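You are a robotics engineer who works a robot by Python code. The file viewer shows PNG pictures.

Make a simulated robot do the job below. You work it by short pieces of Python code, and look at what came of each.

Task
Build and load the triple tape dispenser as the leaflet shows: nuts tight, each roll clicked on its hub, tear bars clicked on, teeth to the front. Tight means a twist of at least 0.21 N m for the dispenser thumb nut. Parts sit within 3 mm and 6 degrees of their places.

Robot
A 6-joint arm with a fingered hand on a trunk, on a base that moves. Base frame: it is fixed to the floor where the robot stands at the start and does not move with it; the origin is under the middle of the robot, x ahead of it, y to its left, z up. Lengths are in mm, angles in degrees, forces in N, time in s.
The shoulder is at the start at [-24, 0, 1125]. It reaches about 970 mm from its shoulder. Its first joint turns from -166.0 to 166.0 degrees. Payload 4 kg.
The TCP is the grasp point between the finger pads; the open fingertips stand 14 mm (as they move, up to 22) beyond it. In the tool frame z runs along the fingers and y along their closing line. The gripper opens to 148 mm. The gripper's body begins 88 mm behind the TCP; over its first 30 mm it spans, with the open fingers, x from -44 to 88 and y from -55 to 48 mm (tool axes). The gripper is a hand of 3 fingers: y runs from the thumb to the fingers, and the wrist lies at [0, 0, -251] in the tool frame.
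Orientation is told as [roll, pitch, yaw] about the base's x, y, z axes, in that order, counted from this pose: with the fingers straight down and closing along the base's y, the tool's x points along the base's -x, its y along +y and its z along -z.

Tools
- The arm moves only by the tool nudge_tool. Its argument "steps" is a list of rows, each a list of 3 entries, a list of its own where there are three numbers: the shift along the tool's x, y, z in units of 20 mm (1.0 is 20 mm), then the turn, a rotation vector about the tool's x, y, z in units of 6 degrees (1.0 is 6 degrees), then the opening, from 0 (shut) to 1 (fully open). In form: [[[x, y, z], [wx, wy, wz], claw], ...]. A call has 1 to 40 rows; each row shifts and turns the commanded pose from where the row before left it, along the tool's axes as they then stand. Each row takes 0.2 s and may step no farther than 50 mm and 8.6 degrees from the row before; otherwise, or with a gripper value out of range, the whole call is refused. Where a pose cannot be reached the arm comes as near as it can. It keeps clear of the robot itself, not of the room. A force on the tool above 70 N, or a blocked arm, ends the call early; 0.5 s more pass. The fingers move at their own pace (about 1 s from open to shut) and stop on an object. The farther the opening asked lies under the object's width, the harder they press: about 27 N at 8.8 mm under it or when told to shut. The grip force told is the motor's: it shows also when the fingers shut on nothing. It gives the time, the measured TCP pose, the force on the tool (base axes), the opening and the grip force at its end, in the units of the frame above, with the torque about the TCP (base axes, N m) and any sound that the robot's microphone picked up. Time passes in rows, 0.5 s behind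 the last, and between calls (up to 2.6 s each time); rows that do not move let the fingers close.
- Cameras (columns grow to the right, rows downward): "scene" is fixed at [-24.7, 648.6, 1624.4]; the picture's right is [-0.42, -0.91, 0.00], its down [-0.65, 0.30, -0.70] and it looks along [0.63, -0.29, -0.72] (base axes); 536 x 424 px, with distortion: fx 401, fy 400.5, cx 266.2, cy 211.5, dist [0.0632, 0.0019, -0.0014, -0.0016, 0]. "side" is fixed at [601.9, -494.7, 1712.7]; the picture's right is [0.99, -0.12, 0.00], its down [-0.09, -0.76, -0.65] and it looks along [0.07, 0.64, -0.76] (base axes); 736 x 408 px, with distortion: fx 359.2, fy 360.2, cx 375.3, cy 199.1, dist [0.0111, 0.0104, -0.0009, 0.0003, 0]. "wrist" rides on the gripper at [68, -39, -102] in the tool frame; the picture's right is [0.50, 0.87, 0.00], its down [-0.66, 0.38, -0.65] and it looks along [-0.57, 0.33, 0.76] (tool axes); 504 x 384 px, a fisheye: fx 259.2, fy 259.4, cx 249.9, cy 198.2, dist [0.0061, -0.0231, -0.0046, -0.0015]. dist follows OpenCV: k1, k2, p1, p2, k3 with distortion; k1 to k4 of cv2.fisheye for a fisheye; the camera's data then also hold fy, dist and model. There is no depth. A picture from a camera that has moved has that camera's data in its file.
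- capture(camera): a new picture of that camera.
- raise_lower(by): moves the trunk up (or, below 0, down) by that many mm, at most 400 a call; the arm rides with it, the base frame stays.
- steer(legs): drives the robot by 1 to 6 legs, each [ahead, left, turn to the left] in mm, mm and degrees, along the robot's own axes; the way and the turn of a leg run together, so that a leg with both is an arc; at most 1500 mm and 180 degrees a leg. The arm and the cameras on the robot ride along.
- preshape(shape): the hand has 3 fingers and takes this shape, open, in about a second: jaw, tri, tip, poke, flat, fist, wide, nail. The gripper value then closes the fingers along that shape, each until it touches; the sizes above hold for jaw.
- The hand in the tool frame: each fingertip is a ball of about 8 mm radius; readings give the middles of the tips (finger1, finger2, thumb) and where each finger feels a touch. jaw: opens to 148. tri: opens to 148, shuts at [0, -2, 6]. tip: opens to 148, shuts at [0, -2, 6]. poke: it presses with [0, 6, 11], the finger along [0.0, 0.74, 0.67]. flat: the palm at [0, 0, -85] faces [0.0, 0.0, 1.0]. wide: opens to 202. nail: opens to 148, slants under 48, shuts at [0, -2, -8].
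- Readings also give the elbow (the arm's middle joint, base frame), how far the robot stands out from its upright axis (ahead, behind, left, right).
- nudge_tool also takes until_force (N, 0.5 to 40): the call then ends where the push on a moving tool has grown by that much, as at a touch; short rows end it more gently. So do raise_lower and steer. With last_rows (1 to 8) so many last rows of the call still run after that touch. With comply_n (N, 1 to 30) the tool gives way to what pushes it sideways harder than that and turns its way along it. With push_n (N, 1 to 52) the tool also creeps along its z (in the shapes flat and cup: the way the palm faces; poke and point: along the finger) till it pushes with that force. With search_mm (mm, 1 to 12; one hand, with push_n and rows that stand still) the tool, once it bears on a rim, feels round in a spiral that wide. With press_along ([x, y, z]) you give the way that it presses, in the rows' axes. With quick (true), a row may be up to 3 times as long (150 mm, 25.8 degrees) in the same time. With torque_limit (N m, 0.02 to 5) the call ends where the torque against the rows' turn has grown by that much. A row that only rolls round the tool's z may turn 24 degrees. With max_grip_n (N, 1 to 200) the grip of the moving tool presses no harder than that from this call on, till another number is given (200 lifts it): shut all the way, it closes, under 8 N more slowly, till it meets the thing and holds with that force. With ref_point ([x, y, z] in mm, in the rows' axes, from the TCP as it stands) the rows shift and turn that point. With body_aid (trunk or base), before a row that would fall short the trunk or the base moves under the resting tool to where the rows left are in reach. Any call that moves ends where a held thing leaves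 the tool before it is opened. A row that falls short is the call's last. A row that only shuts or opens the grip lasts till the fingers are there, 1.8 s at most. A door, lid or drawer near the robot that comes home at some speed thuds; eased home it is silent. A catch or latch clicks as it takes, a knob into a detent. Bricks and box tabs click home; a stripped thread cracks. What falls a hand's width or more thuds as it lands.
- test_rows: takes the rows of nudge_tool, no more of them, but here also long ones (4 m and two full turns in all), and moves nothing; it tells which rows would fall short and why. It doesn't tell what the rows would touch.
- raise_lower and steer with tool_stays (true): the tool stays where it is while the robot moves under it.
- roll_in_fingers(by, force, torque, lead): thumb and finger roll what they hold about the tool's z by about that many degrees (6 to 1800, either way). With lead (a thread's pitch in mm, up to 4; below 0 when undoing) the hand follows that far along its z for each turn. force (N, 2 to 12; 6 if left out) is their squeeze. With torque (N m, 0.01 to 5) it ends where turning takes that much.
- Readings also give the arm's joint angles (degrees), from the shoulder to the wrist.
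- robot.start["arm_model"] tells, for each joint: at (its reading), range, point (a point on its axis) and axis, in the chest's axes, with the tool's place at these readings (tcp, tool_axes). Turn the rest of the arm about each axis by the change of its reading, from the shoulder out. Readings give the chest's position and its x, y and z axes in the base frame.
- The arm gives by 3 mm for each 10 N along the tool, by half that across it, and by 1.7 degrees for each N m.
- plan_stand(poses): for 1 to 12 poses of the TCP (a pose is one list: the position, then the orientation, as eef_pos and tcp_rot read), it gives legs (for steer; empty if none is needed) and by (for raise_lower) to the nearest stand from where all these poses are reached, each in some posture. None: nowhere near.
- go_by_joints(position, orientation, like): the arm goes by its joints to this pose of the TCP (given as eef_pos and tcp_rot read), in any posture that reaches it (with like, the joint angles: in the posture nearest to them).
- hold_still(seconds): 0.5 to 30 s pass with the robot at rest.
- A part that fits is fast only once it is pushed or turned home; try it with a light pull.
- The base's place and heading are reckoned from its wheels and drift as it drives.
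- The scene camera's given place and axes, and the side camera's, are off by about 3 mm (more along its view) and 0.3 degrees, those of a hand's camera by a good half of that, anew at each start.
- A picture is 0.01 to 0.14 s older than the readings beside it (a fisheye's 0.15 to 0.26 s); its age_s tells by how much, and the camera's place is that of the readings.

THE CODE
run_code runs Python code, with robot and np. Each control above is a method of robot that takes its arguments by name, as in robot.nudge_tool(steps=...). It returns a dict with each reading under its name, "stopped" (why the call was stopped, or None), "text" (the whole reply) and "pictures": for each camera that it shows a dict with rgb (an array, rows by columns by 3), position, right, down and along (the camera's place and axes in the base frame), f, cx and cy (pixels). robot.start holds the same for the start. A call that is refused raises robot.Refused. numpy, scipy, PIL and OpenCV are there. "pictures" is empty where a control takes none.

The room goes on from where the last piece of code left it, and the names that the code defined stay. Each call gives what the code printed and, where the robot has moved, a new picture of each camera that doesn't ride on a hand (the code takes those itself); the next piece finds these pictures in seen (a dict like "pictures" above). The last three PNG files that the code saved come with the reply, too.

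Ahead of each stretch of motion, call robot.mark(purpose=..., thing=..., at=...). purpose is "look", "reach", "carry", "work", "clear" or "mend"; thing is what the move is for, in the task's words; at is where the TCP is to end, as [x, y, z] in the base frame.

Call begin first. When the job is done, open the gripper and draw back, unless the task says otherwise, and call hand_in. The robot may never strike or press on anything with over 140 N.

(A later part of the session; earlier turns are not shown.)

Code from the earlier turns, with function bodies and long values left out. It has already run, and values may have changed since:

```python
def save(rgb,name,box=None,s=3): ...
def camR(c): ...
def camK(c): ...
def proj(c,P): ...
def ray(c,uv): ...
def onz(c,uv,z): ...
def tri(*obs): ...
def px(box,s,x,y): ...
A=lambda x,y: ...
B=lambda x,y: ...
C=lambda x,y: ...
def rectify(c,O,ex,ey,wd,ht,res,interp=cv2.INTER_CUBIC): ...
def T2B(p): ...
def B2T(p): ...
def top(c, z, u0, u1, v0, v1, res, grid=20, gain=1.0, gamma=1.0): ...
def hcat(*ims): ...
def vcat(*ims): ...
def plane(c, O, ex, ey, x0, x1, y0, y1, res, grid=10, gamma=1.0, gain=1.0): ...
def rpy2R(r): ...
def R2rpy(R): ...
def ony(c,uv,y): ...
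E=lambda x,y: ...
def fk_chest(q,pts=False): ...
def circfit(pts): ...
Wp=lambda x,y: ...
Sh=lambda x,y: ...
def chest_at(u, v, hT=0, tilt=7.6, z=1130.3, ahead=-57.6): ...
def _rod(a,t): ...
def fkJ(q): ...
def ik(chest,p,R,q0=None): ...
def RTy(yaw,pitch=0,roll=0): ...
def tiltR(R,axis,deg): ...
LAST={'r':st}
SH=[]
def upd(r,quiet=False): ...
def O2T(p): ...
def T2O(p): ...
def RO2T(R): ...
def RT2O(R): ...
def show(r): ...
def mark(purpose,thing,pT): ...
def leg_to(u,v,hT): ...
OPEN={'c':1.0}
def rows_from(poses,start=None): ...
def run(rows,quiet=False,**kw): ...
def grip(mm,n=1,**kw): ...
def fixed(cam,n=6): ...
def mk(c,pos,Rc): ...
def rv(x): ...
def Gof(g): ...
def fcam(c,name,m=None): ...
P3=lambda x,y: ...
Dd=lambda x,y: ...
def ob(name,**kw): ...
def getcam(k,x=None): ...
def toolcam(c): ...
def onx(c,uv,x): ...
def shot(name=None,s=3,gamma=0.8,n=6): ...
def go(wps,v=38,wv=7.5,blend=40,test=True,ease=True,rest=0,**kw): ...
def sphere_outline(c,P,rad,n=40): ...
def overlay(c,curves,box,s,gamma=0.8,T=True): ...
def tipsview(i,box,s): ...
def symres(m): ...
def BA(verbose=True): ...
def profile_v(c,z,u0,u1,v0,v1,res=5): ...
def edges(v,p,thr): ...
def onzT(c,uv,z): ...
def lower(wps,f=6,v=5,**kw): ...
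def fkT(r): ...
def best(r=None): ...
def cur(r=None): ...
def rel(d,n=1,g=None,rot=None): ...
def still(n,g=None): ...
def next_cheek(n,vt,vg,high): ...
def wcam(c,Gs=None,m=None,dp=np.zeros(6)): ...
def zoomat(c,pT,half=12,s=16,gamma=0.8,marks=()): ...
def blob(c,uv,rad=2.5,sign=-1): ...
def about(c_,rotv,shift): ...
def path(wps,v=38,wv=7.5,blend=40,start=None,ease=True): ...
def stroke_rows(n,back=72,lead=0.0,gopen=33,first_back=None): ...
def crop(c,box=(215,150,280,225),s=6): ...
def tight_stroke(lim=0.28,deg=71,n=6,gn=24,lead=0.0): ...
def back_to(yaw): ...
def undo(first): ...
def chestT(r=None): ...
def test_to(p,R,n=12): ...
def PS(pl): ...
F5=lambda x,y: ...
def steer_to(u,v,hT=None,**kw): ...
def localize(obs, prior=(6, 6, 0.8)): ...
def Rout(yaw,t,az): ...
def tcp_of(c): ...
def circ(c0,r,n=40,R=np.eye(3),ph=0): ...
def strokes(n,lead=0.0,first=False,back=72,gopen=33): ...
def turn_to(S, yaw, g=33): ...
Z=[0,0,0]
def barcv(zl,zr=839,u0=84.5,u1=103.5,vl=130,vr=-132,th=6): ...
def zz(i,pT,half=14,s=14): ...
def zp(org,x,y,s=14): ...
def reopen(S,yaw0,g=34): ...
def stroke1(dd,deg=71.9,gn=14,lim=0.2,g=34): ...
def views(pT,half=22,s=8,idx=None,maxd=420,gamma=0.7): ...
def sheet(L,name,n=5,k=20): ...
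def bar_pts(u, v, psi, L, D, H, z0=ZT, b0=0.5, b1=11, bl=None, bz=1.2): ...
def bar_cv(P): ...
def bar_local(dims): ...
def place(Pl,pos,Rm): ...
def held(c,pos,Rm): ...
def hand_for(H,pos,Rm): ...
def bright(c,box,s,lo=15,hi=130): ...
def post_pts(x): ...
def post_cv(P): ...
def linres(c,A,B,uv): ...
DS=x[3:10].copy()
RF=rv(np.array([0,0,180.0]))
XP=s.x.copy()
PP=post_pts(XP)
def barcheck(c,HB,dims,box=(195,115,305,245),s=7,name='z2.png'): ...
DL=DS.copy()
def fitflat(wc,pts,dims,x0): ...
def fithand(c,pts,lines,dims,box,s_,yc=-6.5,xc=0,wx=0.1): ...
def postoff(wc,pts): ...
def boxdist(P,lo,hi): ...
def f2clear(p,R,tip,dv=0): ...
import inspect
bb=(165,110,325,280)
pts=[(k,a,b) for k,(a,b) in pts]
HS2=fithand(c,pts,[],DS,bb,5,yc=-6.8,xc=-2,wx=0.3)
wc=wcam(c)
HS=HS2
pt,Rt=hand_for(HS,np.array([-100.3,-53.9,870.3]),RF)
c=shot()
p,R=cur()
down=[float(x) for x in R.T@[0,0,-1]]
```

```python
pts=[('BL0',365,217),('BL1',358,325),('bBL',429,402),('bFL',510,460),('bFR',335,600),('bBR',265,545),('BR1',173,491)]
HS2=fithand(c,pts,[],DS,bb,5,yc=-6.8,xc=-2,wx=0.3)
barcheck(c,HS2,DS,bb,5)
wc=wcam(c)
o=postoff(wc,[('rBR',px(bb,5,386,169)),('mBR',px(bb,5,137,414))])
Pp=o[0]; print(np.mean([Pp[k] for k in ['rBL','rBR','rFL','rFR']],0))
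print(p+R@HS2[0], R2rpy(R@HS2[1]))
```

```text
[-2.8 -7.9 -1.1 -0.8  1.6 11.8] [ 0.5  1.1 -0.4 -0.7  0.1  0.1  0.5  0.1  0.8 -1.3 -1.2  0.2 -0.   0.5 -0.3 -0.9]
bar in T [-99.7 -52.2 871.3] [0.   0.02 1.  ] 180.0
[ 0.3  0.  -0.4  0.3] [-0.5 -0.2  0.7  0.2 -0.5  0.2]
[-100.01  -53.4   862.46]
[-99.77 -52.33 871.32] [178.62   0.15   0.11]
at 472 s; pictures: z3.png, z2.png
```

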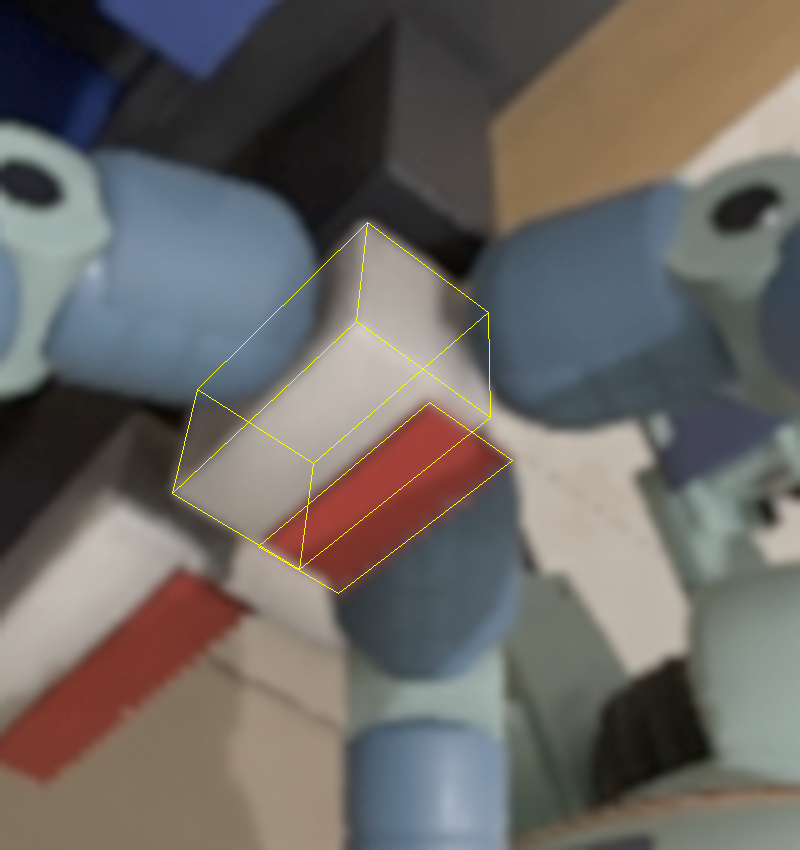

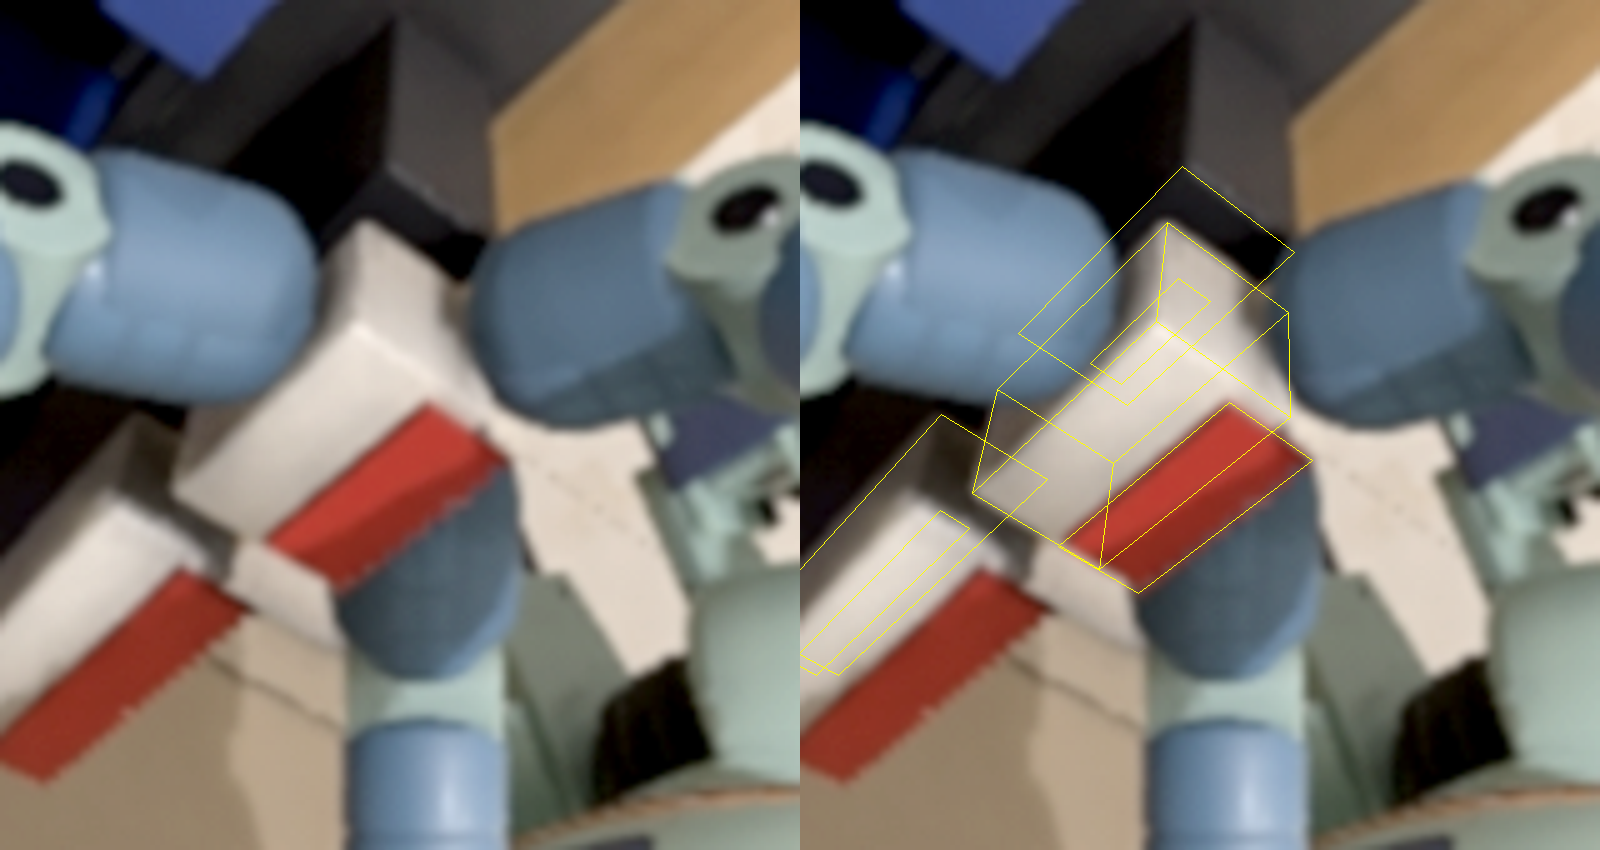

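```python
HS=HS2
mark('work','right short tear bar',p-[0,1,8])
p,R=cur()
d=R.T@np.array([-0.25,-1.2,0])/20/3
g=OPEN['c']; print(g)
rows=[[list(map(float,d)),Z,still(1)[0][2]] for i in range(3)]+still(5)
r=run(rows,push_n=3,press_along=down)
c=shot()
p,R=cur(); print(p+R@HS[0])
barcheck(c,HS,DS,bb,5)
```

```text
0.0
t 473.6 T pos [-107.8  -56.9  869.8] rpy [ -0.5  -0.1 101.9] F(T) [1.1 1.1 2.3] M(T) [-0.01 -0.03  0.  ] w 17.4 grip 6.1 stop: None
   tips [[12.8, 6.8, -9.0], [-12.2, 6.6, -10.3], [0.0, -20.2, -7.8]] q [35.7, 21.2, 0.0, 135.9, 16.6, 17.2, 114.6] {'mean force': [0.63, 1.55, 2.3], 'touch': [[7.3, 3.9, -8.1], [-10.0, 0.0, -4.0], [-1.5, -14.7, -5.8]], "joints allow a turn about the tool's z of": [60.0, -290.0], 'stops so far': 1}
shot 96 6 cam [629.9  77.5 972. ]
[-100.61  -52.52  870.96]
bar in T [-100.7  -52.4  871. ] [0.   0.03 1.  ] 179.9
at 474 s; pictures: scene, side, z2.png
```

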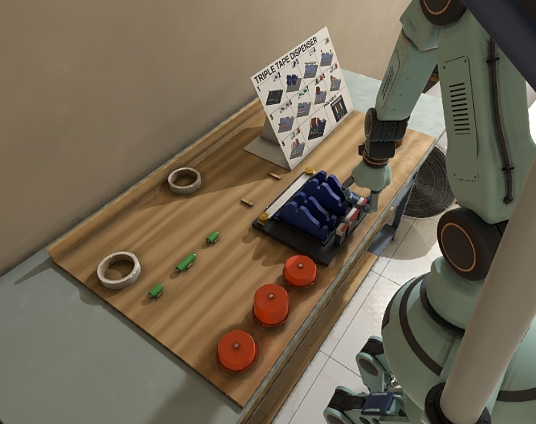

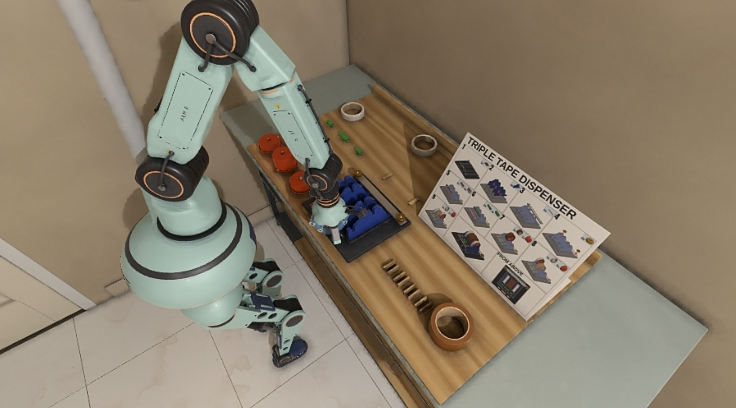

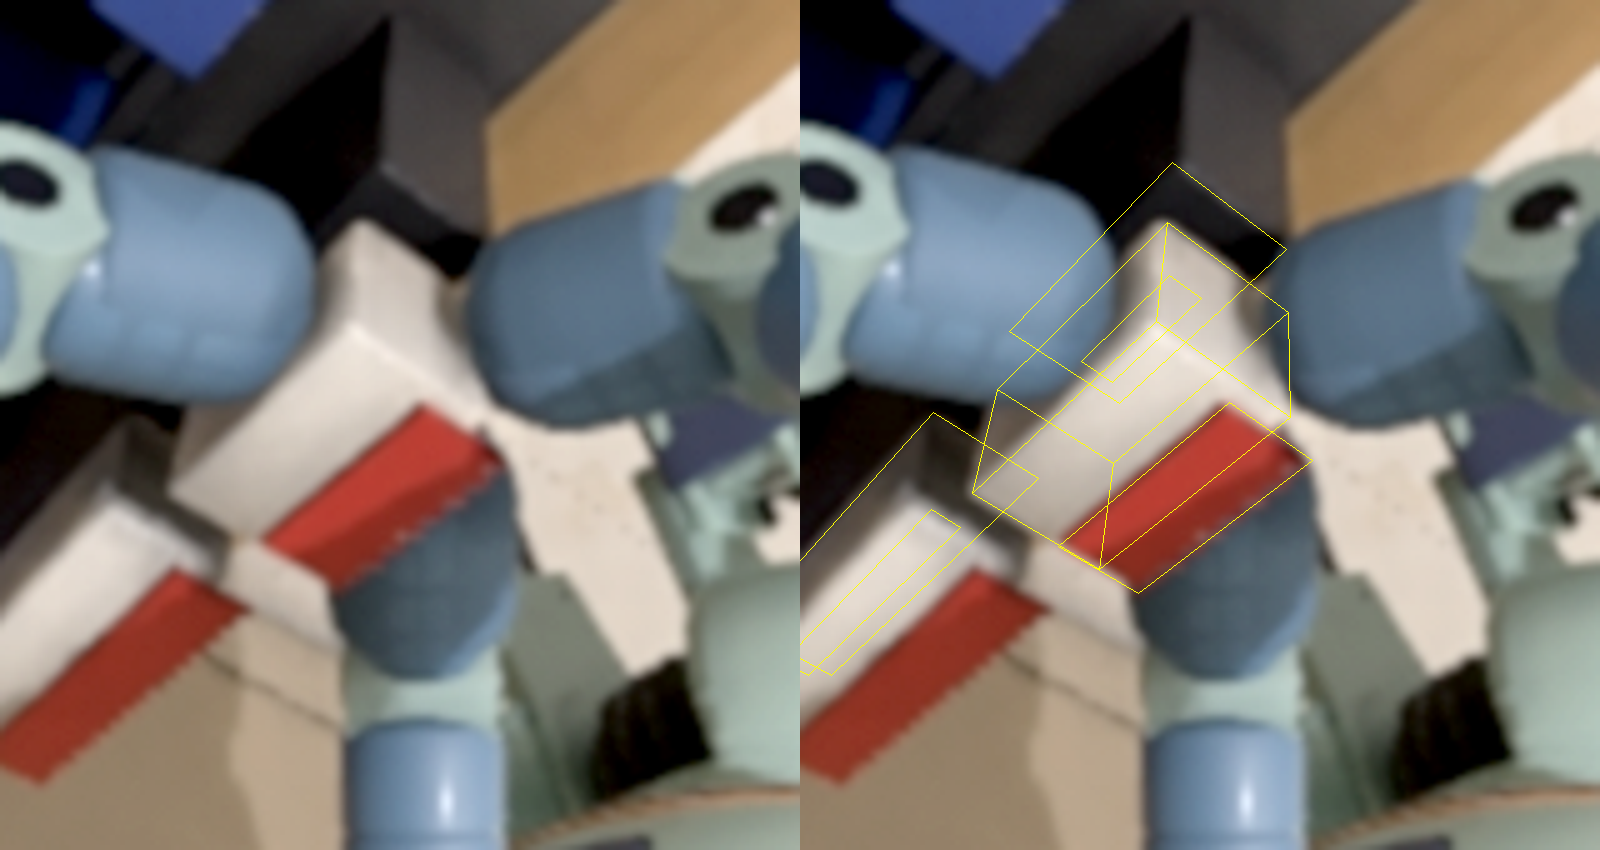

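```python
r=run(still(8),push_n=12,press_along=down,search_mm=2,max_grip_n=12)
print(r['text'][-700:])
c=shot()
p,R=cur(); print(p+R@HS[0])
barcheck(c,HS,DS,bb,5)
```

```text
t 487.0 T pos [-106.2  -57.7  865. ] rpy [ -1.6  -1.2 102.1] F(T) [0.3 0.2 2. ] M(T) [-0.   -0.02  0.02] w 16.1 grip 12.2 stop: stopped in row 8: it sank and bears again, or is held from two sides; the commanded pose is now the measured one
   tips [[8.8, 4.9, -8.6], [-12.8, 6.3, -9.8], [0.3, -18.1, -8.5]] q [36.6, 22.3, 0.0, 135.5, 22.3, 17.3, 107.9] {'mean force': [0.82, 0.86, 6.2], 'touch': [[3.8, 2.7, -7.8], [-10.3, 0.6, -8.6], [-2.0, -12.9, -9.2]], "joints allow a turn about the tool's z of": [60.0, -280.0], 'the tool went since the first touch': [2.0, 0.8, -4.3], 'stops so far': 1, 'stopped in row 8': 'it sank and bears again, or is held from two sides; the commanded pose is now the measured one'}
, -8.6], [-12.8, 6.3, -9.8], [0.3, -18.1, -8.5]]
touch: [[3.8, 2.7, -7.8], [-10.3, 0.6, -8.6], [-2.0, -12.9, -9.2]]
joint angles: [36.6, 22.3, 0.0, 135.5, 22.3, 17.3, 107.9]
elbow: [427.6, 137.9, 1436.3]
joints allow a turn about the tool's z of: [60.0, -280.0]
the tool went since the first touch: [2.0, 0.8, -4.3]
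trunk travel left (down, up): [-275.0, 42.0]
robot x, y, heading: [237.8, 157.4, 27.8]
stands out: [334.0, 278.0, 334.0, 283.0]
chest position: [190.8, 132.6, 1130.1]
chest axes: [[0.8767, 0.4624, -0.1322], [-0.4665, 0.8845, 0.0], [0.117, 0.0617, 0.9912]]
stops so far: 1
stopped in row 8: it sank and bears again, or is held from two sides; the commanded pose is now the measured one
shot 97 6 cam [631.8  73.8 966.1]
[-99.08 -53.38 866.37]
bar in T [-99.3 -53.5 866.3] [-0.01  0.    1.  ] -179.8
at 487 s; pictures: scene, side, z2.png
```

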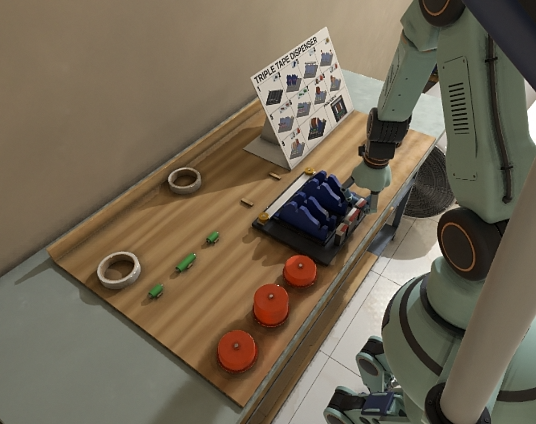

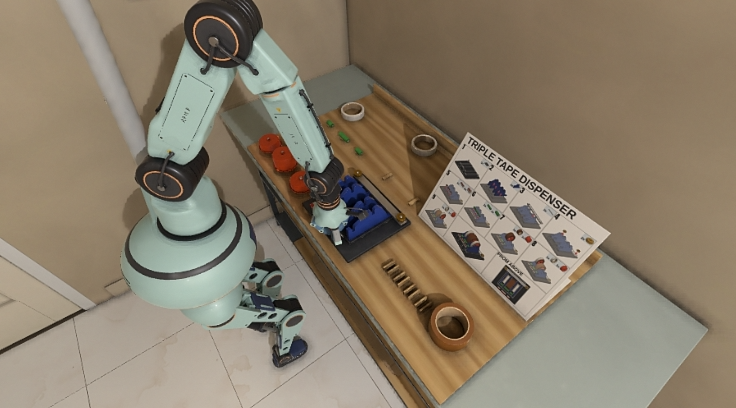

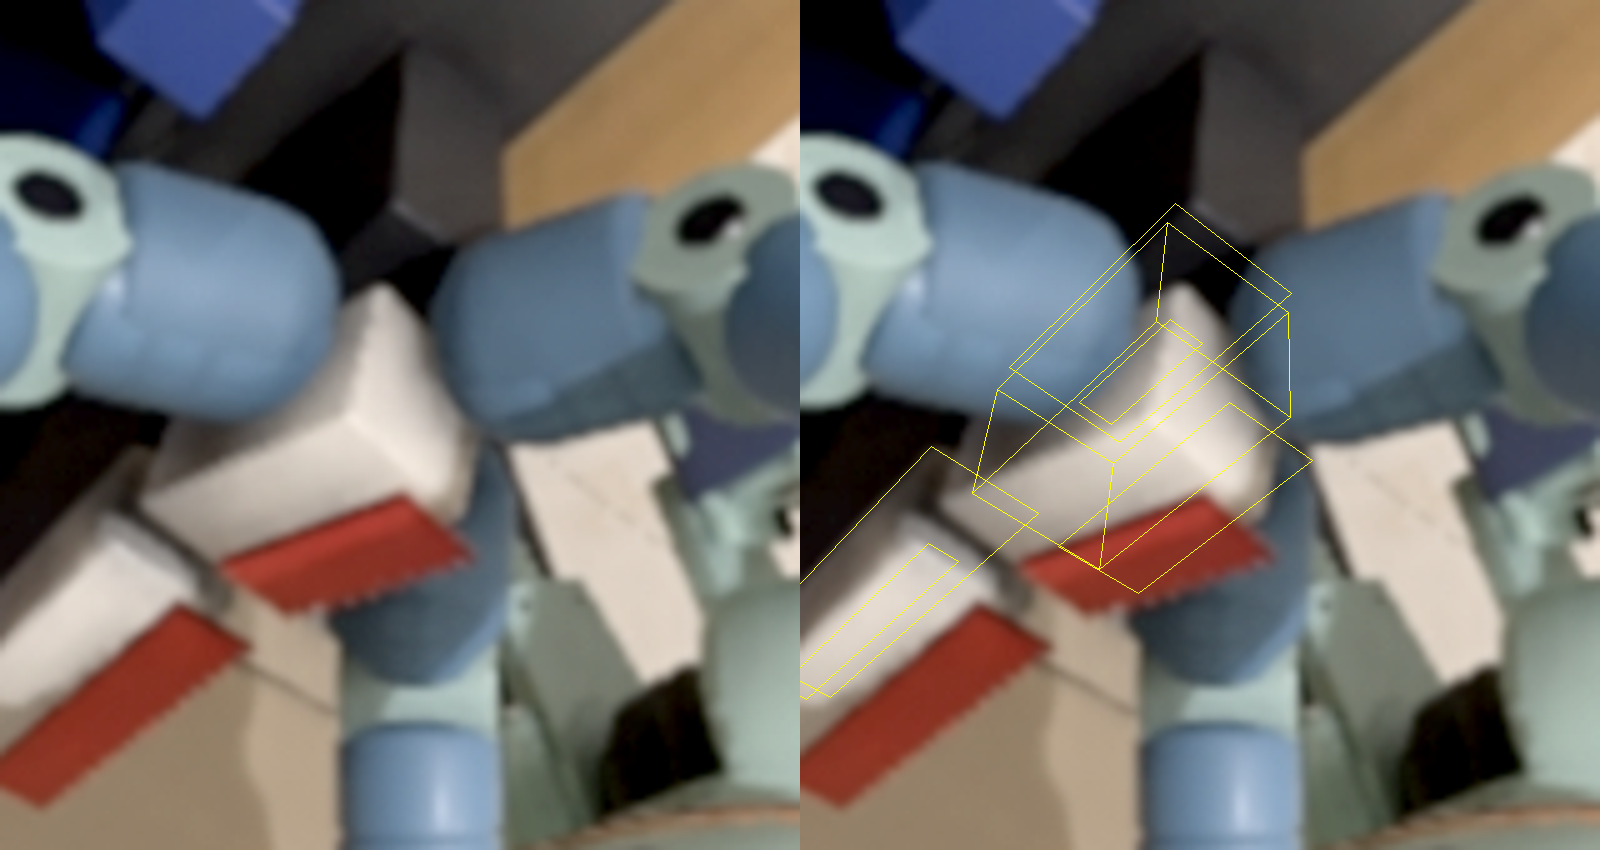

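```python
pts=[('BL0',381,281),('BL1',351,420),('bBL',405,495),('bFL',476,558),('bFR',287,618),('bBR',221,567),('BR1',140,497)]
HS3=fithand(c,pts,[],DS,bb,5,yc=-6.8,xc=-5,wx=0.05)
barcheck(c,HS3,DS,bb,5)
print(p+R@HS3[0], R2rpy(R@HS3[1]))
Pb=place(bar_local(DS) if callable(bar_local) else None,p+R@HS3[0],R@HS3[1])
for k in Pb: print(k,Pb[k].round(1))
```

```text
[-4.1 -7.7 -4.4 -0.7 14.6 21.2] [ 0.7  0.6 -0.5 -0.9  0.2  0.6  0.1 -0.2  0.  -0.7 -0.7 -0.5  0.5  1.2 -0.  -0.9]
bar in T [-99.9 -52.4 869.6] [-0.02  0.22  0.97] 170.9
[-99.64 -52.19 869.68] [167.34  -3.01  -9.03]
BR0 [-90.  -40.4 867.1]
BR1 [-90.2 -37.  882. ]
bBR [-99.7 -36.5 883.3]
BL0 [-94.4 -66.3 873. ]
BL1 [-94.7 -62.9 887.8]
bBL [-103.7  -59.8  888.5]
FR0 [-104.9  -38.1  866.3]
FR1 [-105.1  -34.7  881.2]
bFR [-109.3  -35.   882.7]
FL0 [-109.3  -63.9  872.2]
FL1 [-109.5  -60.5  887. ]
bFL [-113.3  -58.3  888. ]
at 487 s; pictures: z3.png, z2.png
```

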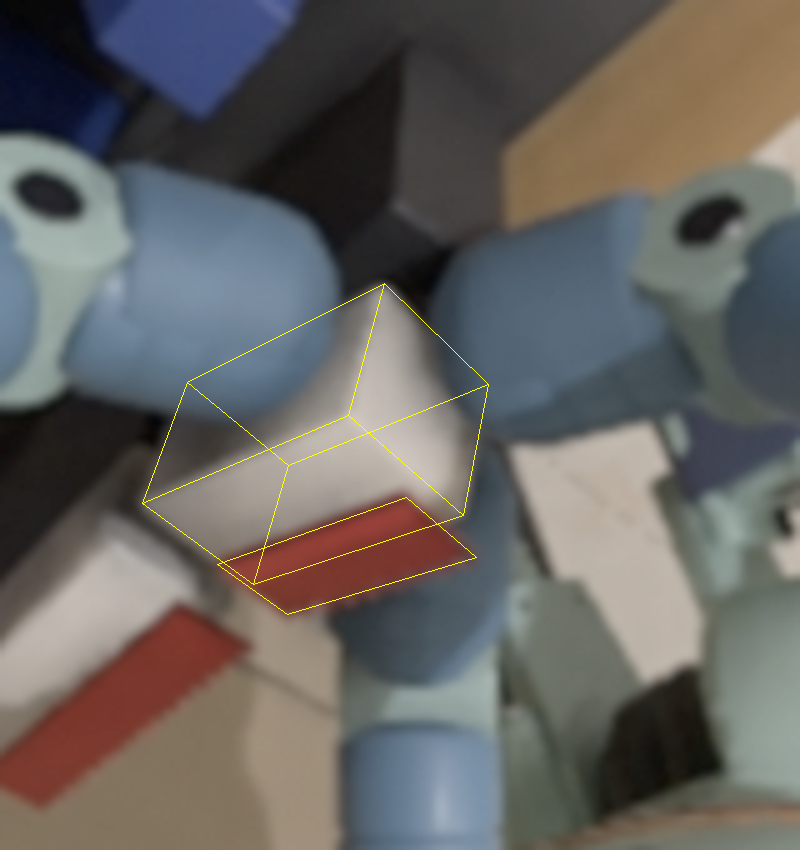

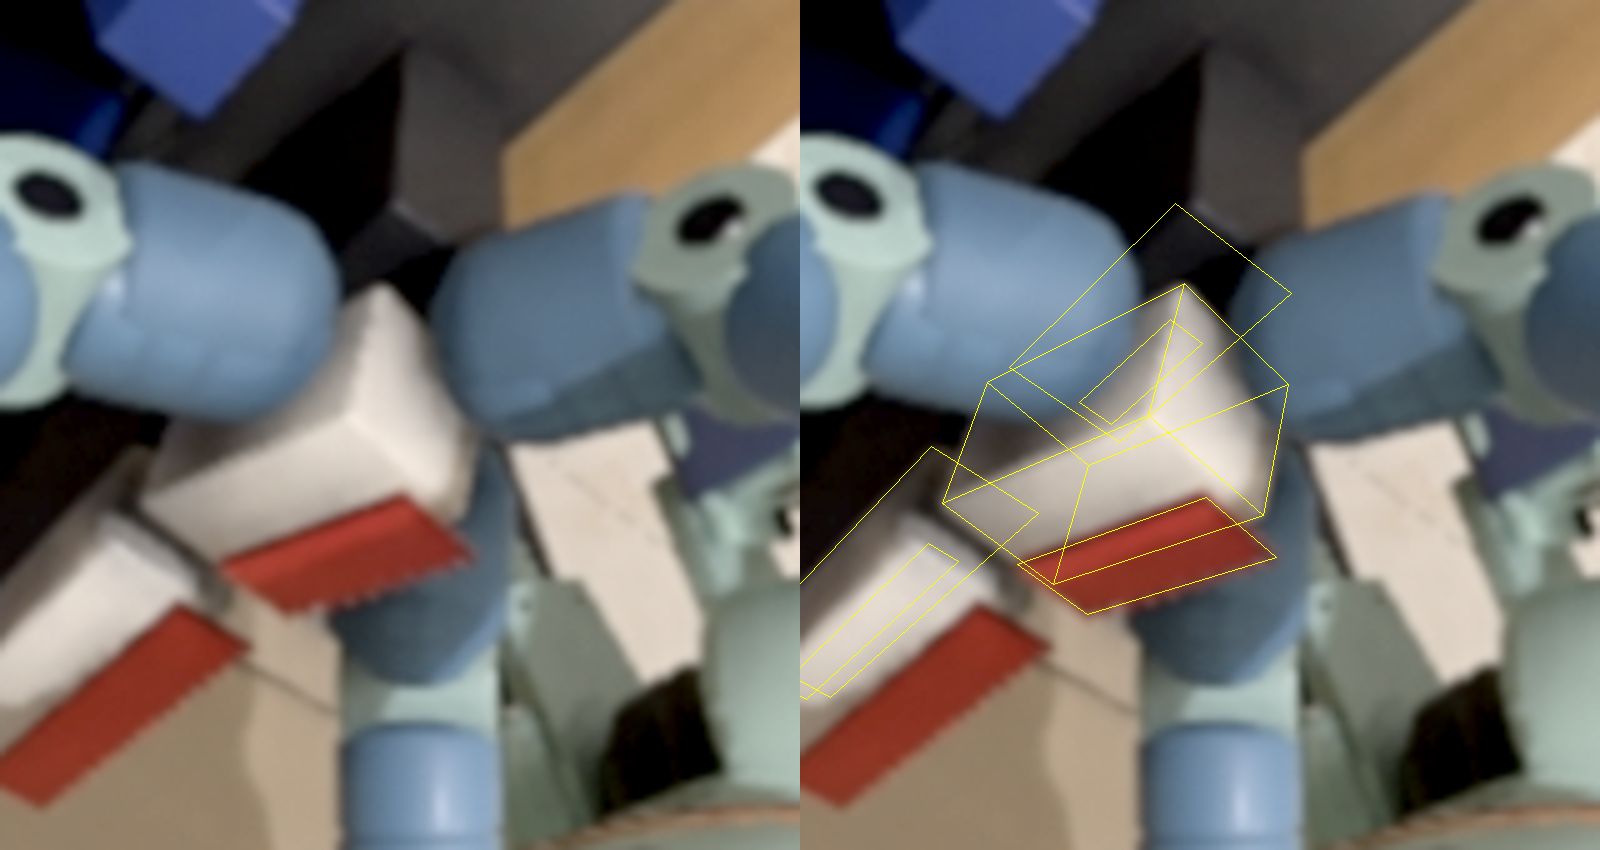

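```python
from scipy.optimize import least_squares
def fit2(c,pts,dims,box,s_,H0,touch,faces,wt=1.0):
    tc=toolcam(c); Pl=bar_local(dims)
    def f(x):
        Rm=rv(x[3:6])@H0[1]; pos=x[:3]
        Pb=place(Pl,pos,Rm)
        res=[proj(tc,Pb[k])-px(box,s_,a,b) for k,a,b in pts]
        tt=[]
        for t,(k,ax) in zip(touch,faces):
            tl=Rm.T@(np.array(t)-pos); tt.append((tl[ax]-Pl[k][ax])*wt)
        return np.r_[np.concatenate(res),tt]
    s=least_squares(f,np.r_[H0[0],0,0,0]); print(s.x.round(1),s.fun.round(1))
    return (s.x[:3].copy(),rv(s.x[3:6])@H0[1])
print(bar_local(DS))
faces=[('BL0',1),('FL0',0),('BL0',0)]
for wt in [0.01,0.7,2]:
    H=fit2(c,pts,DS,bb,5,HS3,LAST['r']['touch'],faces,wt); print(p+R@H[0],R2rpy(R@H[1]))
c95=SH[95]; p95,R95=tcp_of(c95)
pts95=[('BL0',365,217),('BL1',358,325),('bBL',429,402),('bFL',510,460),('bFR',335,600),('bBR',265,545),('BR1',173,491)]
for wt in [0.01,0.7,2]:
    H=fit2(c95,pts95,DS,bb,5,HS,[[8.1, 2.7, -7.7], [-9.4, -0.6, -4.1], [-1.6, -15.0, -5.8]],faces,wt); print(p95,p95+R95@H[0],R2rpy(R95@H[1]))
```

```text
{'BR0': array([ -7.55, -13.45,   0.  ]), 'BR1': array([ -7.55, -13.45,  15.21]), 'bBR': array([  1.78, -12.09,  16.74]), 'BL0': array([-7.55, 13.45,  0.  ]), 'BL1': array([-7.55, 13.45, 15.21]), 'bBL': array([ 1.78, 12.09, 16.74]), 'FR0': array([  7.55, -13.45,   0.  ]), 'FR1': array([  7.55, -13.45,  15.21]), 'bFR': array([ 11.53, -12.09,  16.74]), 'FL0': array([ 7.55, 13.45,  0.  ]), 'FL1': array([ 7.55, 13.45, 15.21]), 'bFL': array([11.53, 12.09, 16.74])}
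[-3.7 -7.9 -4.8  0.1  0.2 -0.1] [ 0.6  0.3 -0.6 -0.9  0.2  0.6  0.2 -0.1  0.  -0.7 -0.8 -0.5  0.3  1.2 -0.   0.   0. ]
[-99.36 -52.55 870.09] [167.17  -3.22  -8.96]
[-5.4 -7.2 -3.1  0.  -0.8  0.4] [ 0.6  1.2 -0.3 -1.   0.1  0.4 -0.3 -0.4 -0.1 -0.7 -0.5 -0.5  0.9  1.3 -0.3  0.9  0.6]
[-100.39  -50.97  868.36] [168.09  -2.74  -9.43]
[-6.2 -6.7 -2.3 -0.7 -1.1  0.4] [ 0.8  1.7 -0.2 -1.   0.1  0.3 -0.5 -0.4  0.1 -0.6 -0.2 -0.5  1.4  1.2  0.4  1.3  0.3]
[-101.03  -50.35  867.6 ] [168.17  -1.98  -9.41]
[-2.6 -8.1 -1.3  0.2  0.1  0. ] [ 0.4  0.9 -0.4 -0.6  0.1  0.1  0.6  0.1  0.7 -1.3 -1.3  0.2 -0.2  0.6 -0.   0.   0. ]
[-106.87  -56.54  870.13] [-99.5  -52.4  871.54] [178.53  -0.04  -0.04]
[-3.1 -7.8 -0.8 -0.  -0.3  0.1] [ 0.5  1.2 -0.3 -0.7  0.1  0.1  0.4  0.1  0.7 -1.3 -1.2  0.2  0.   0.5 -0.1  0.6  0.2]
[-106.87  -56.54  870.13] [-99.87 -51.94 871.  ] [178.86   0.29  -0.08]
[-3.4 -7.5 -0.4 -0.8 -0.5 -0.2] [ 0.7  1.5 -0.4 -0.7 -0.   0.   0.3  0.1  0.9 -1.2 -1.   0.2  0.3  0.5  0.1  0.9 -0.1]
[-106.87  -56.54  870.13] [-100.27  -51.67  870.62] [178.92   1.02   0.15]
at 487 s; pictures: none, as the robot has not moved
```

```python
H=fit2(c,pts,DS,bb,5,HS3,LAST['r']['touch'],faces,0.7)
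for zb in [868,866,864,862.2]:
    pt,Rt=hand_for(H,np.array([-100.0,-53.6,zb]),RF)
    tip=pt+Rt@[0,-18,-8.5]; dip=pt+Rt@[0,-44,-16]; pip=pt+Rt@[0,-61,-45]
    seg=np.r_[np.linspace(tip,dip,8),np.linspace(dip,pip,8)]
    dd=min(boxdist(q,np.array([-72,-39.5,820]),np.array([-40,-27.5,873.5])) for q in seg)
    f2t=pt+Rt@[-12.8,6.3,-9.8]; f2d=pt+Rt@[-35,20,-16]
    d2=min(boxdist(q,np.array([-112,-25,860]),np.array([-92,25,879])) for q in np.linspace(f2t,f2d,8))
    f1t=pt+Rt@[8.8,4.9,-8.6]; f1d=pt+Rt@[32,18,-16]
    print(zb,pt.round(1),R2rpy(Rt).round(1),'dip',dip.round(1),dd,'f2',f2t.round(1),d2,'f1',f1t.round(1),f1d.round(1))
print(test_to(pt,Rt))
```

```text
[-5.4 -7.2 -3.1  0.  -0.8  0.4] [ 0.6  1.2 -0.3 -1.   0.1  0.4 -0.3 -0.4 -0.1 -0.7 -0.5 -0.5  0.9  1.3 -0.3  0.9  0.6]
868 [-104.8  -60.4  863.3] [ -3.5 -13.3 112.1] dip [-63.4 -48.2 881.5] 11.83829234007892 f2 [-115.1  -53.4  875.4] 25.55699011150081 f1 [-105.9  -72.1  869.4] [-109.4  -99.5  870.5]
866 [-104.8  -60.4  861.3] [ -3.5 -13.3 112.1] dip [-63.4 -48.2 879.5] 10.589005050578018 f2 [-115.1  -53.4  873.4] 25.45334350363657 f1 [-105.9  -72.1  867.4] [-109.4  -99.5  868.5]
864 [-104.8  -60.4  859.3] [ -3.5 -13.3 112.1] dip [-63.4 -48.2 877.5] 9.59733767214441 f2 [-115.1  -53.4  871.4] 25.451309685794108 f1 [-105.9  -72.1  865.4] [-109.4  -99.5  866.5]
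862.2 [-104.8  -60.4  857.5] [ -3.5 -13.3 112.1] dip [-63.4 -48.2 875.7] 8.996252918963455 f2 [-115.1  -53.4  869.6] 25.451309685794108 f1 [-105.9  -72.1  863.6] [-109.4  -99.5  864.7]
every row is in reach
None
at 487 s; pictures: scene, side
```

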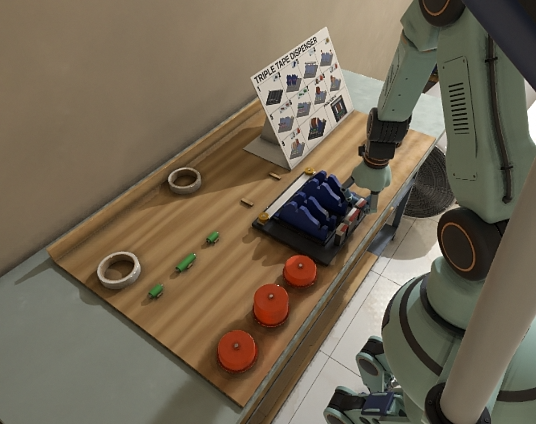

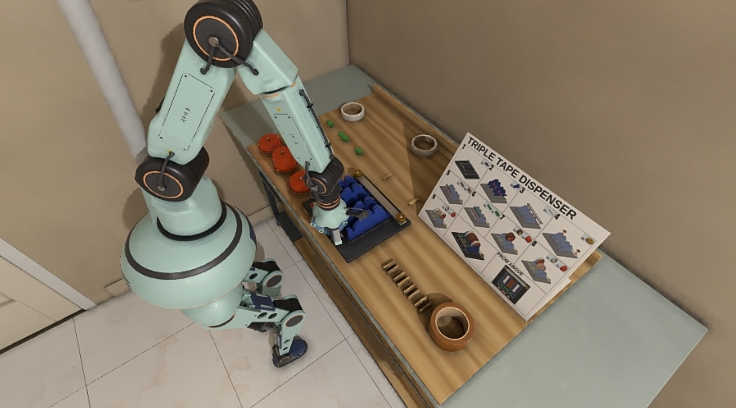

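```python
Rb=R@H[1]
def tilted(t): return rv(np.array([-t,0,0.]))@RF
print((tilted(12)@[0,0,1]).round(2))
w1=hand_for(H,np.array([-100.0,-54.0,868.6]),tilted(9))
w2=hand_for(H,np.array([-100.0,-54.0,867.0]),tilted(0))
mark('mend','right short tear bar',w2[0])
r=go([(w1[0],w1[1],None),(w2[0],w2[1],None)],v=2,wv=2.5,blend=0,rest=3)
c=shot()
p,R=cur(); print(p+R@H[0])
barcheck(c,H,DS,bb,5)
```

```text
[0.   0.21 0.98]
t 489.5 T pos [-104.6  -59.1  863.8] rpy [ -3.6 -13.3 112.2] F(T) [-0.2  0.9  8.5] M(T) [-0.01 -0.06 -0.01] w 16.8 grip 12.1 stop: None
   tips [[9.0, 5.0, -9.7], [-12.8, 6.3, -9.8], [-0.2, -17.4, -10.3]] q [41.5, 27.4, 0.0, 126.8, 25.2, 33.6, 91.6] {'mean force': [-1.1, 2.26, 7.85], 'touch': [[3.8, 1.6, -7.7], [-9.6, 1.2, -9.5], [-1.8, -13.8, -9.3]], "joints allow a turn about the tool's z of": [80.0, -260.0], 'stops so far': 1}
shot 98 6 cam [650.8  71.6 949.5]
[-99.8  -52.34 868.49]
bar in T [-100.2  -52.5  868.5] [-0.  0.  1.] -179.9
at 490 s; pictures: scene, side, z2.png
```

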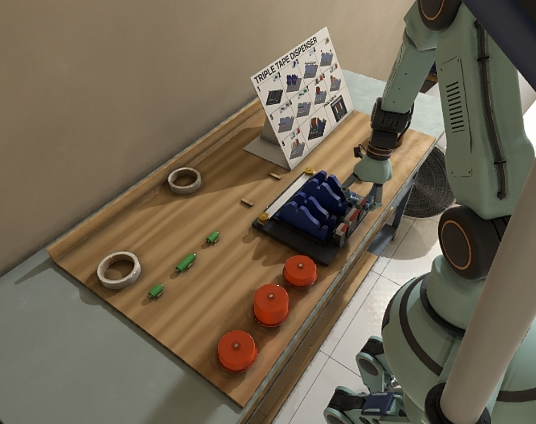

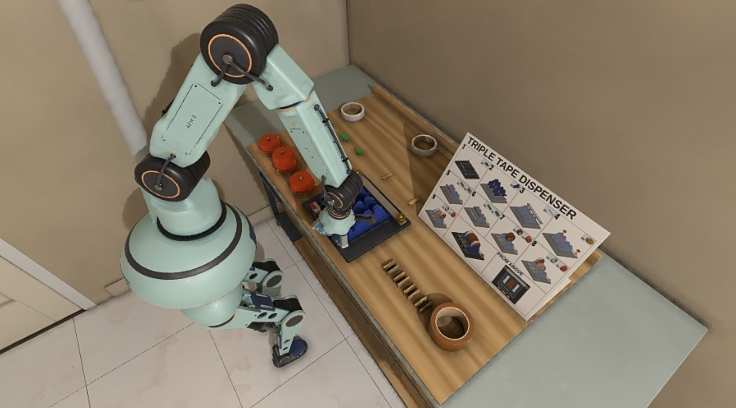

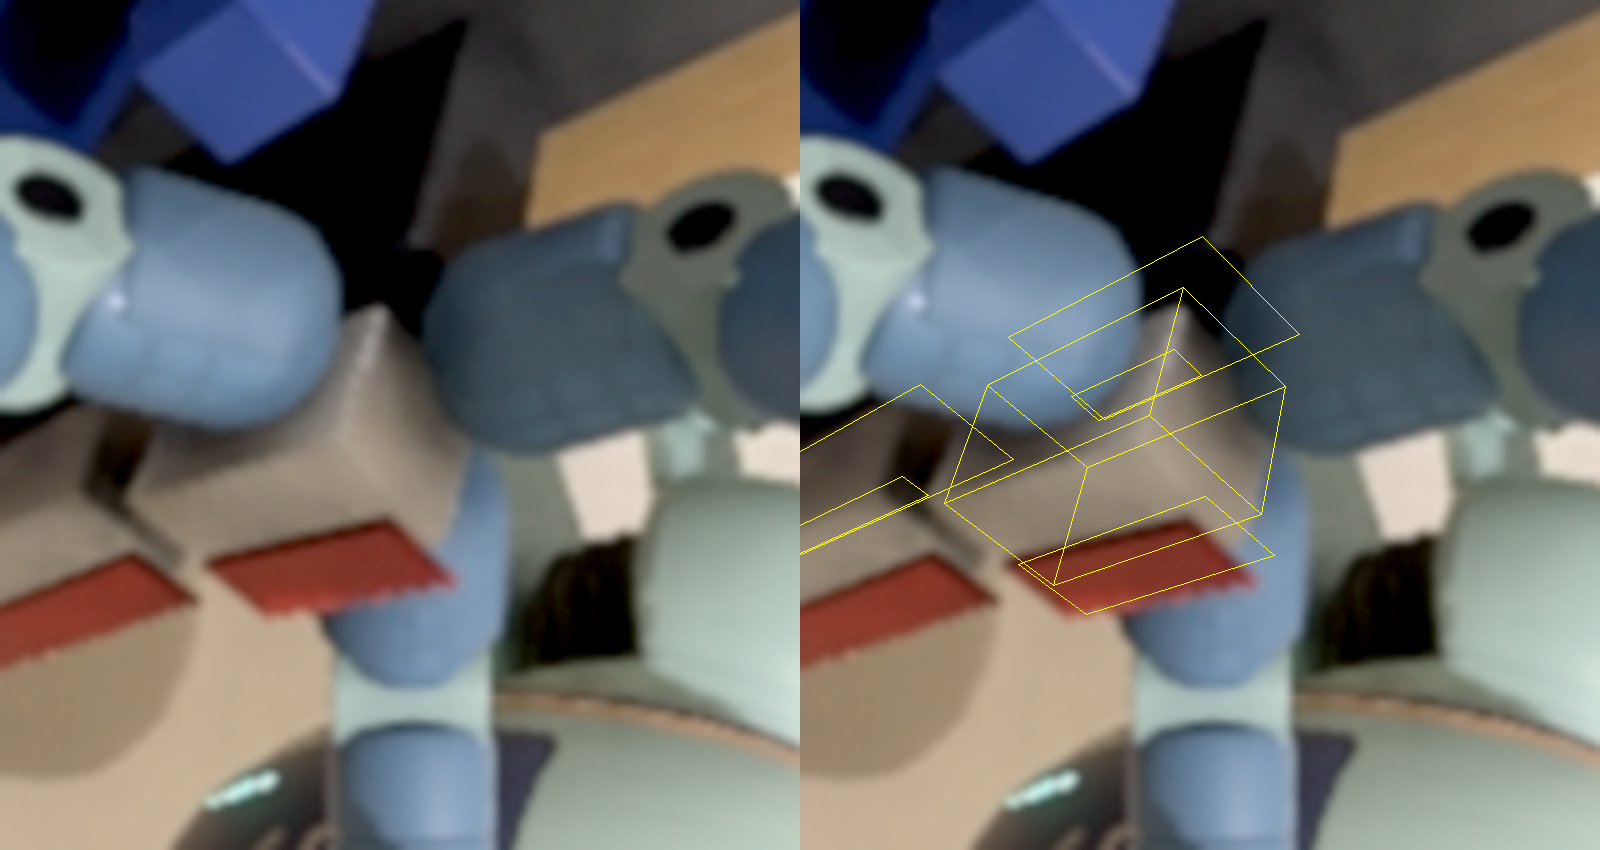

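```python
pts=[('BL0',383,303),('BL1',337,440),('bBL',390,519),('bFL',459,583),('bFR',268,618),('bBR',205,563),('BR1',124,495)]
for wt in [0.01,0.7]:
    H4=fit2(c,pts,DS,bb,5,H,LAST['r']['touch'],faces,wt); print(p+R@H4[0],R2rpy(R@H4[1]))
wc=wcam(c)
# seated long bar's right end in this picture
Pl=place(bar_local(DL),np.array([-100.0,0.6,862.2]),RF)
for k,xy in [('bBL',(133,553)),('bFL',(199,602)),('BL1',(80,490))]:
    print(k,Pl[k].round(1),onzT(wc,px(bb,5,*xy),Pl[k][2]).round(1))
print(onzT(wc,px(bb,5,405,247),862.2).round(1),PP['rBR'])
im=bright(c,0,0,0,120) if False else None
barcheck(c,H4,DS,bb,5)
from PIL import Image
a=np.asarray(c['rgb']).astype(float)
im=Image.fromarray((255*np.clip(a/160,0,1)**0.5).astype('uint8')).crop((185,130,295,240)).resize((990,990),Image.BICUBIC); im.save('z3.png')
```

```text
[-3.9 -8.2 -5.9 -1.7  4.8  2.3] [ 0.4 -0.5 -0.2 -0.3 -0.   0.5 -0.3 -0.1 -0.1 -0.5 -0.9  0.1  1.   0.7 -0.   0.   0. ]
[-98.26 -54.05 870.95] [174.89   0.15  -2.04]
[-5.7 -7.5 -4.1 -1.7  3.8  2.8] [ 0.3  0.3  0.2 -0.4 -0.1  0.2 -0.8 -0.5 -0.2 -0.4 -0.7  0.2  1.5  0.9 -0.4  1.3  0. ]
[-99.62 -52.28 869.58] [175.75   0.67  -2.46]
bBL [-101.8  -23.5  878.9] [-102.   -24.   878.9]
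bFL [-111.5  -23.5  878.9] [-112.3  -23.7  878.9]
BL1 [-92.5 -24.8 877.4] [-92.5 -25.4 877.4]
[-93.7 -66.2 862.2] [-92.48 -66.84 862.19]
bar in T [-100.   -52.5  869.6] [0.02 0.07 1.  ] 177.5
at 490 s; pictures: z2.png, z3.png
```

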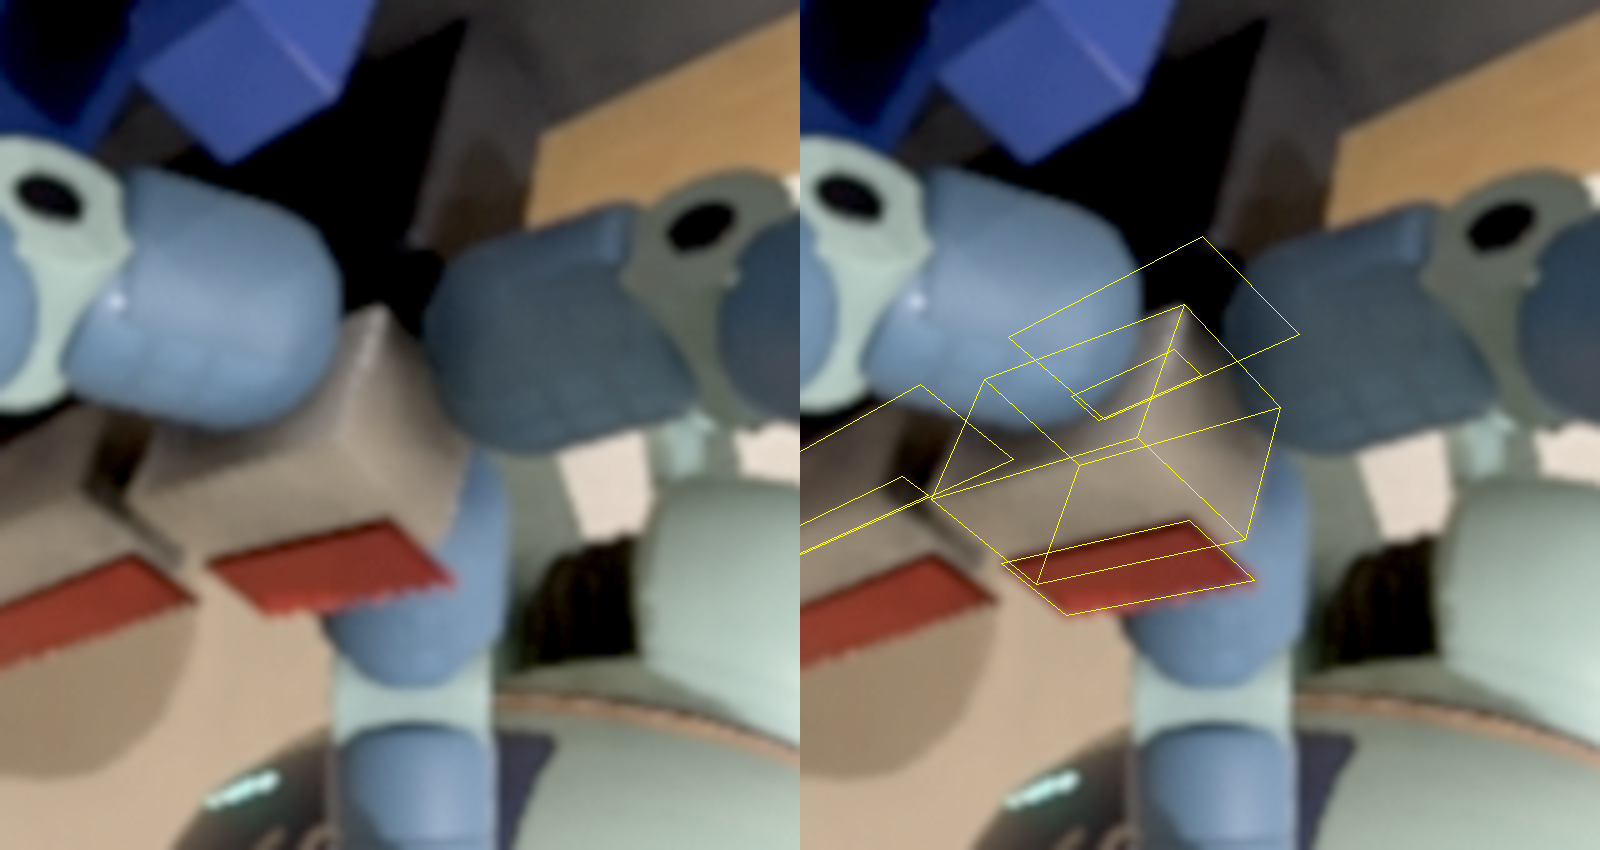

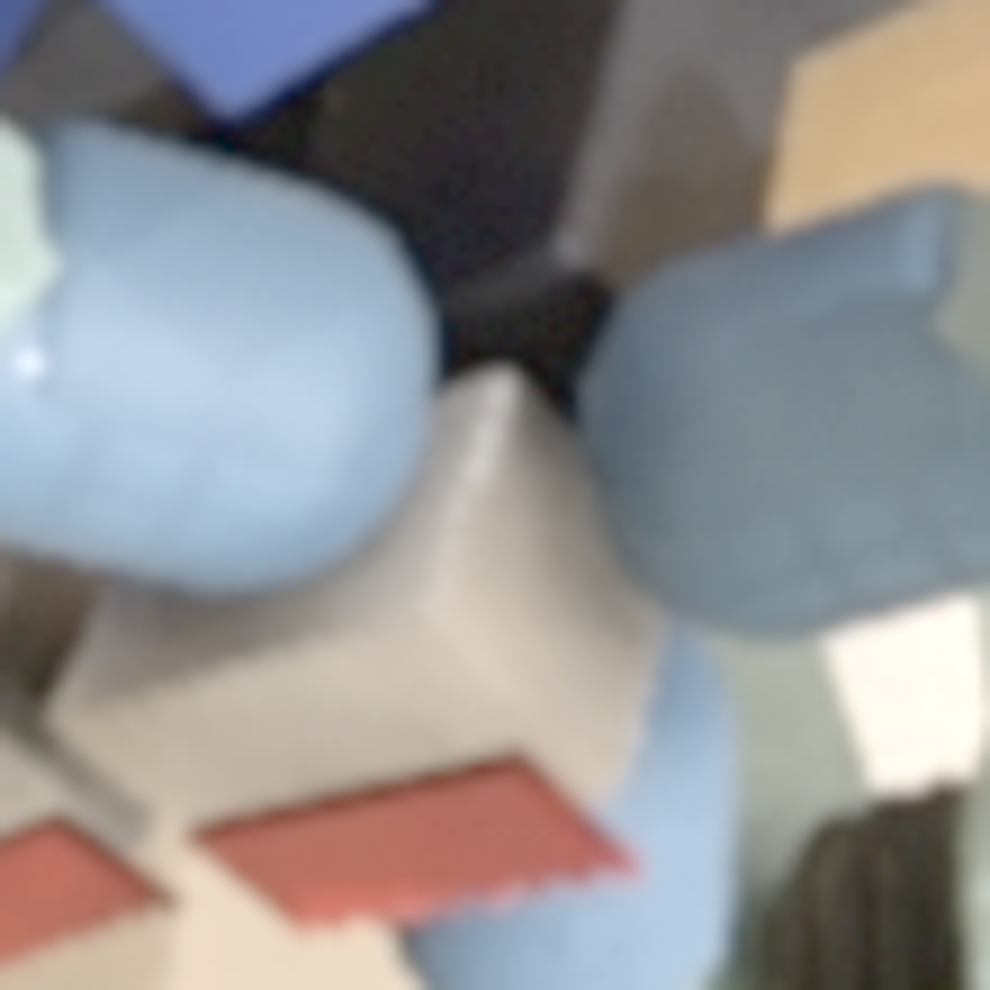

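```python
H=H4
p,R=cur()
down=[float(x) for x in R.T@[0,0,-1]]
d=R.T@np.array([-0.1,-1.2,0])/20/4; w=R.T@np.array([0,0,2.4])/6/4
gq=still(1)[0][2]
rows=still(3)+[[list(map(float,d)),list(map(float,w)),gq] for i in range(4)]+still(5)
r=run(rows,push_n=1.5,press_along=down,ref_point=[float(x) for x in H[0]])
c=shot()
p,R=cur(); print(p+R@H[0])
barcheck(c,H,DS,bb,5)
```

```text
t 492.1 T pos [-103.7  -61.9  863.8] rpy [ -3.6 -13.3 114.4] F(T) [ 0.7 -0.   1.9] M(T) [-0.04  0.02  0.  ] w 15.2 grip 8.3 stop: None
   tips [[10.6, 4.5, -9.3], [-10.8, 6.7, -9.3], [0.8, -18.1, -8.2]] q [41.3, 27.6, 0.0, 126.2, 24.1, 34.0, 90.4] {'mean force': [0.39, 0.17, 0.76], 'touch': [[5.4, 1.6, -3.8], [-9.9, 0.9, -8.5], [-2.3, -13.2, -9.8]], "joints allow a turn about the tool's z of": [80.0, -260.0], 'stops so far': 1}
shot 99 6 cam [653.   75.1 949.6]
[-98.97 -54.85 869.6 ]
bar in T [-99.4 -54.5 869.6] [0.01 0.08 1.  ] 179.8
at 492 s; pictures: scene, side, z2.png
```

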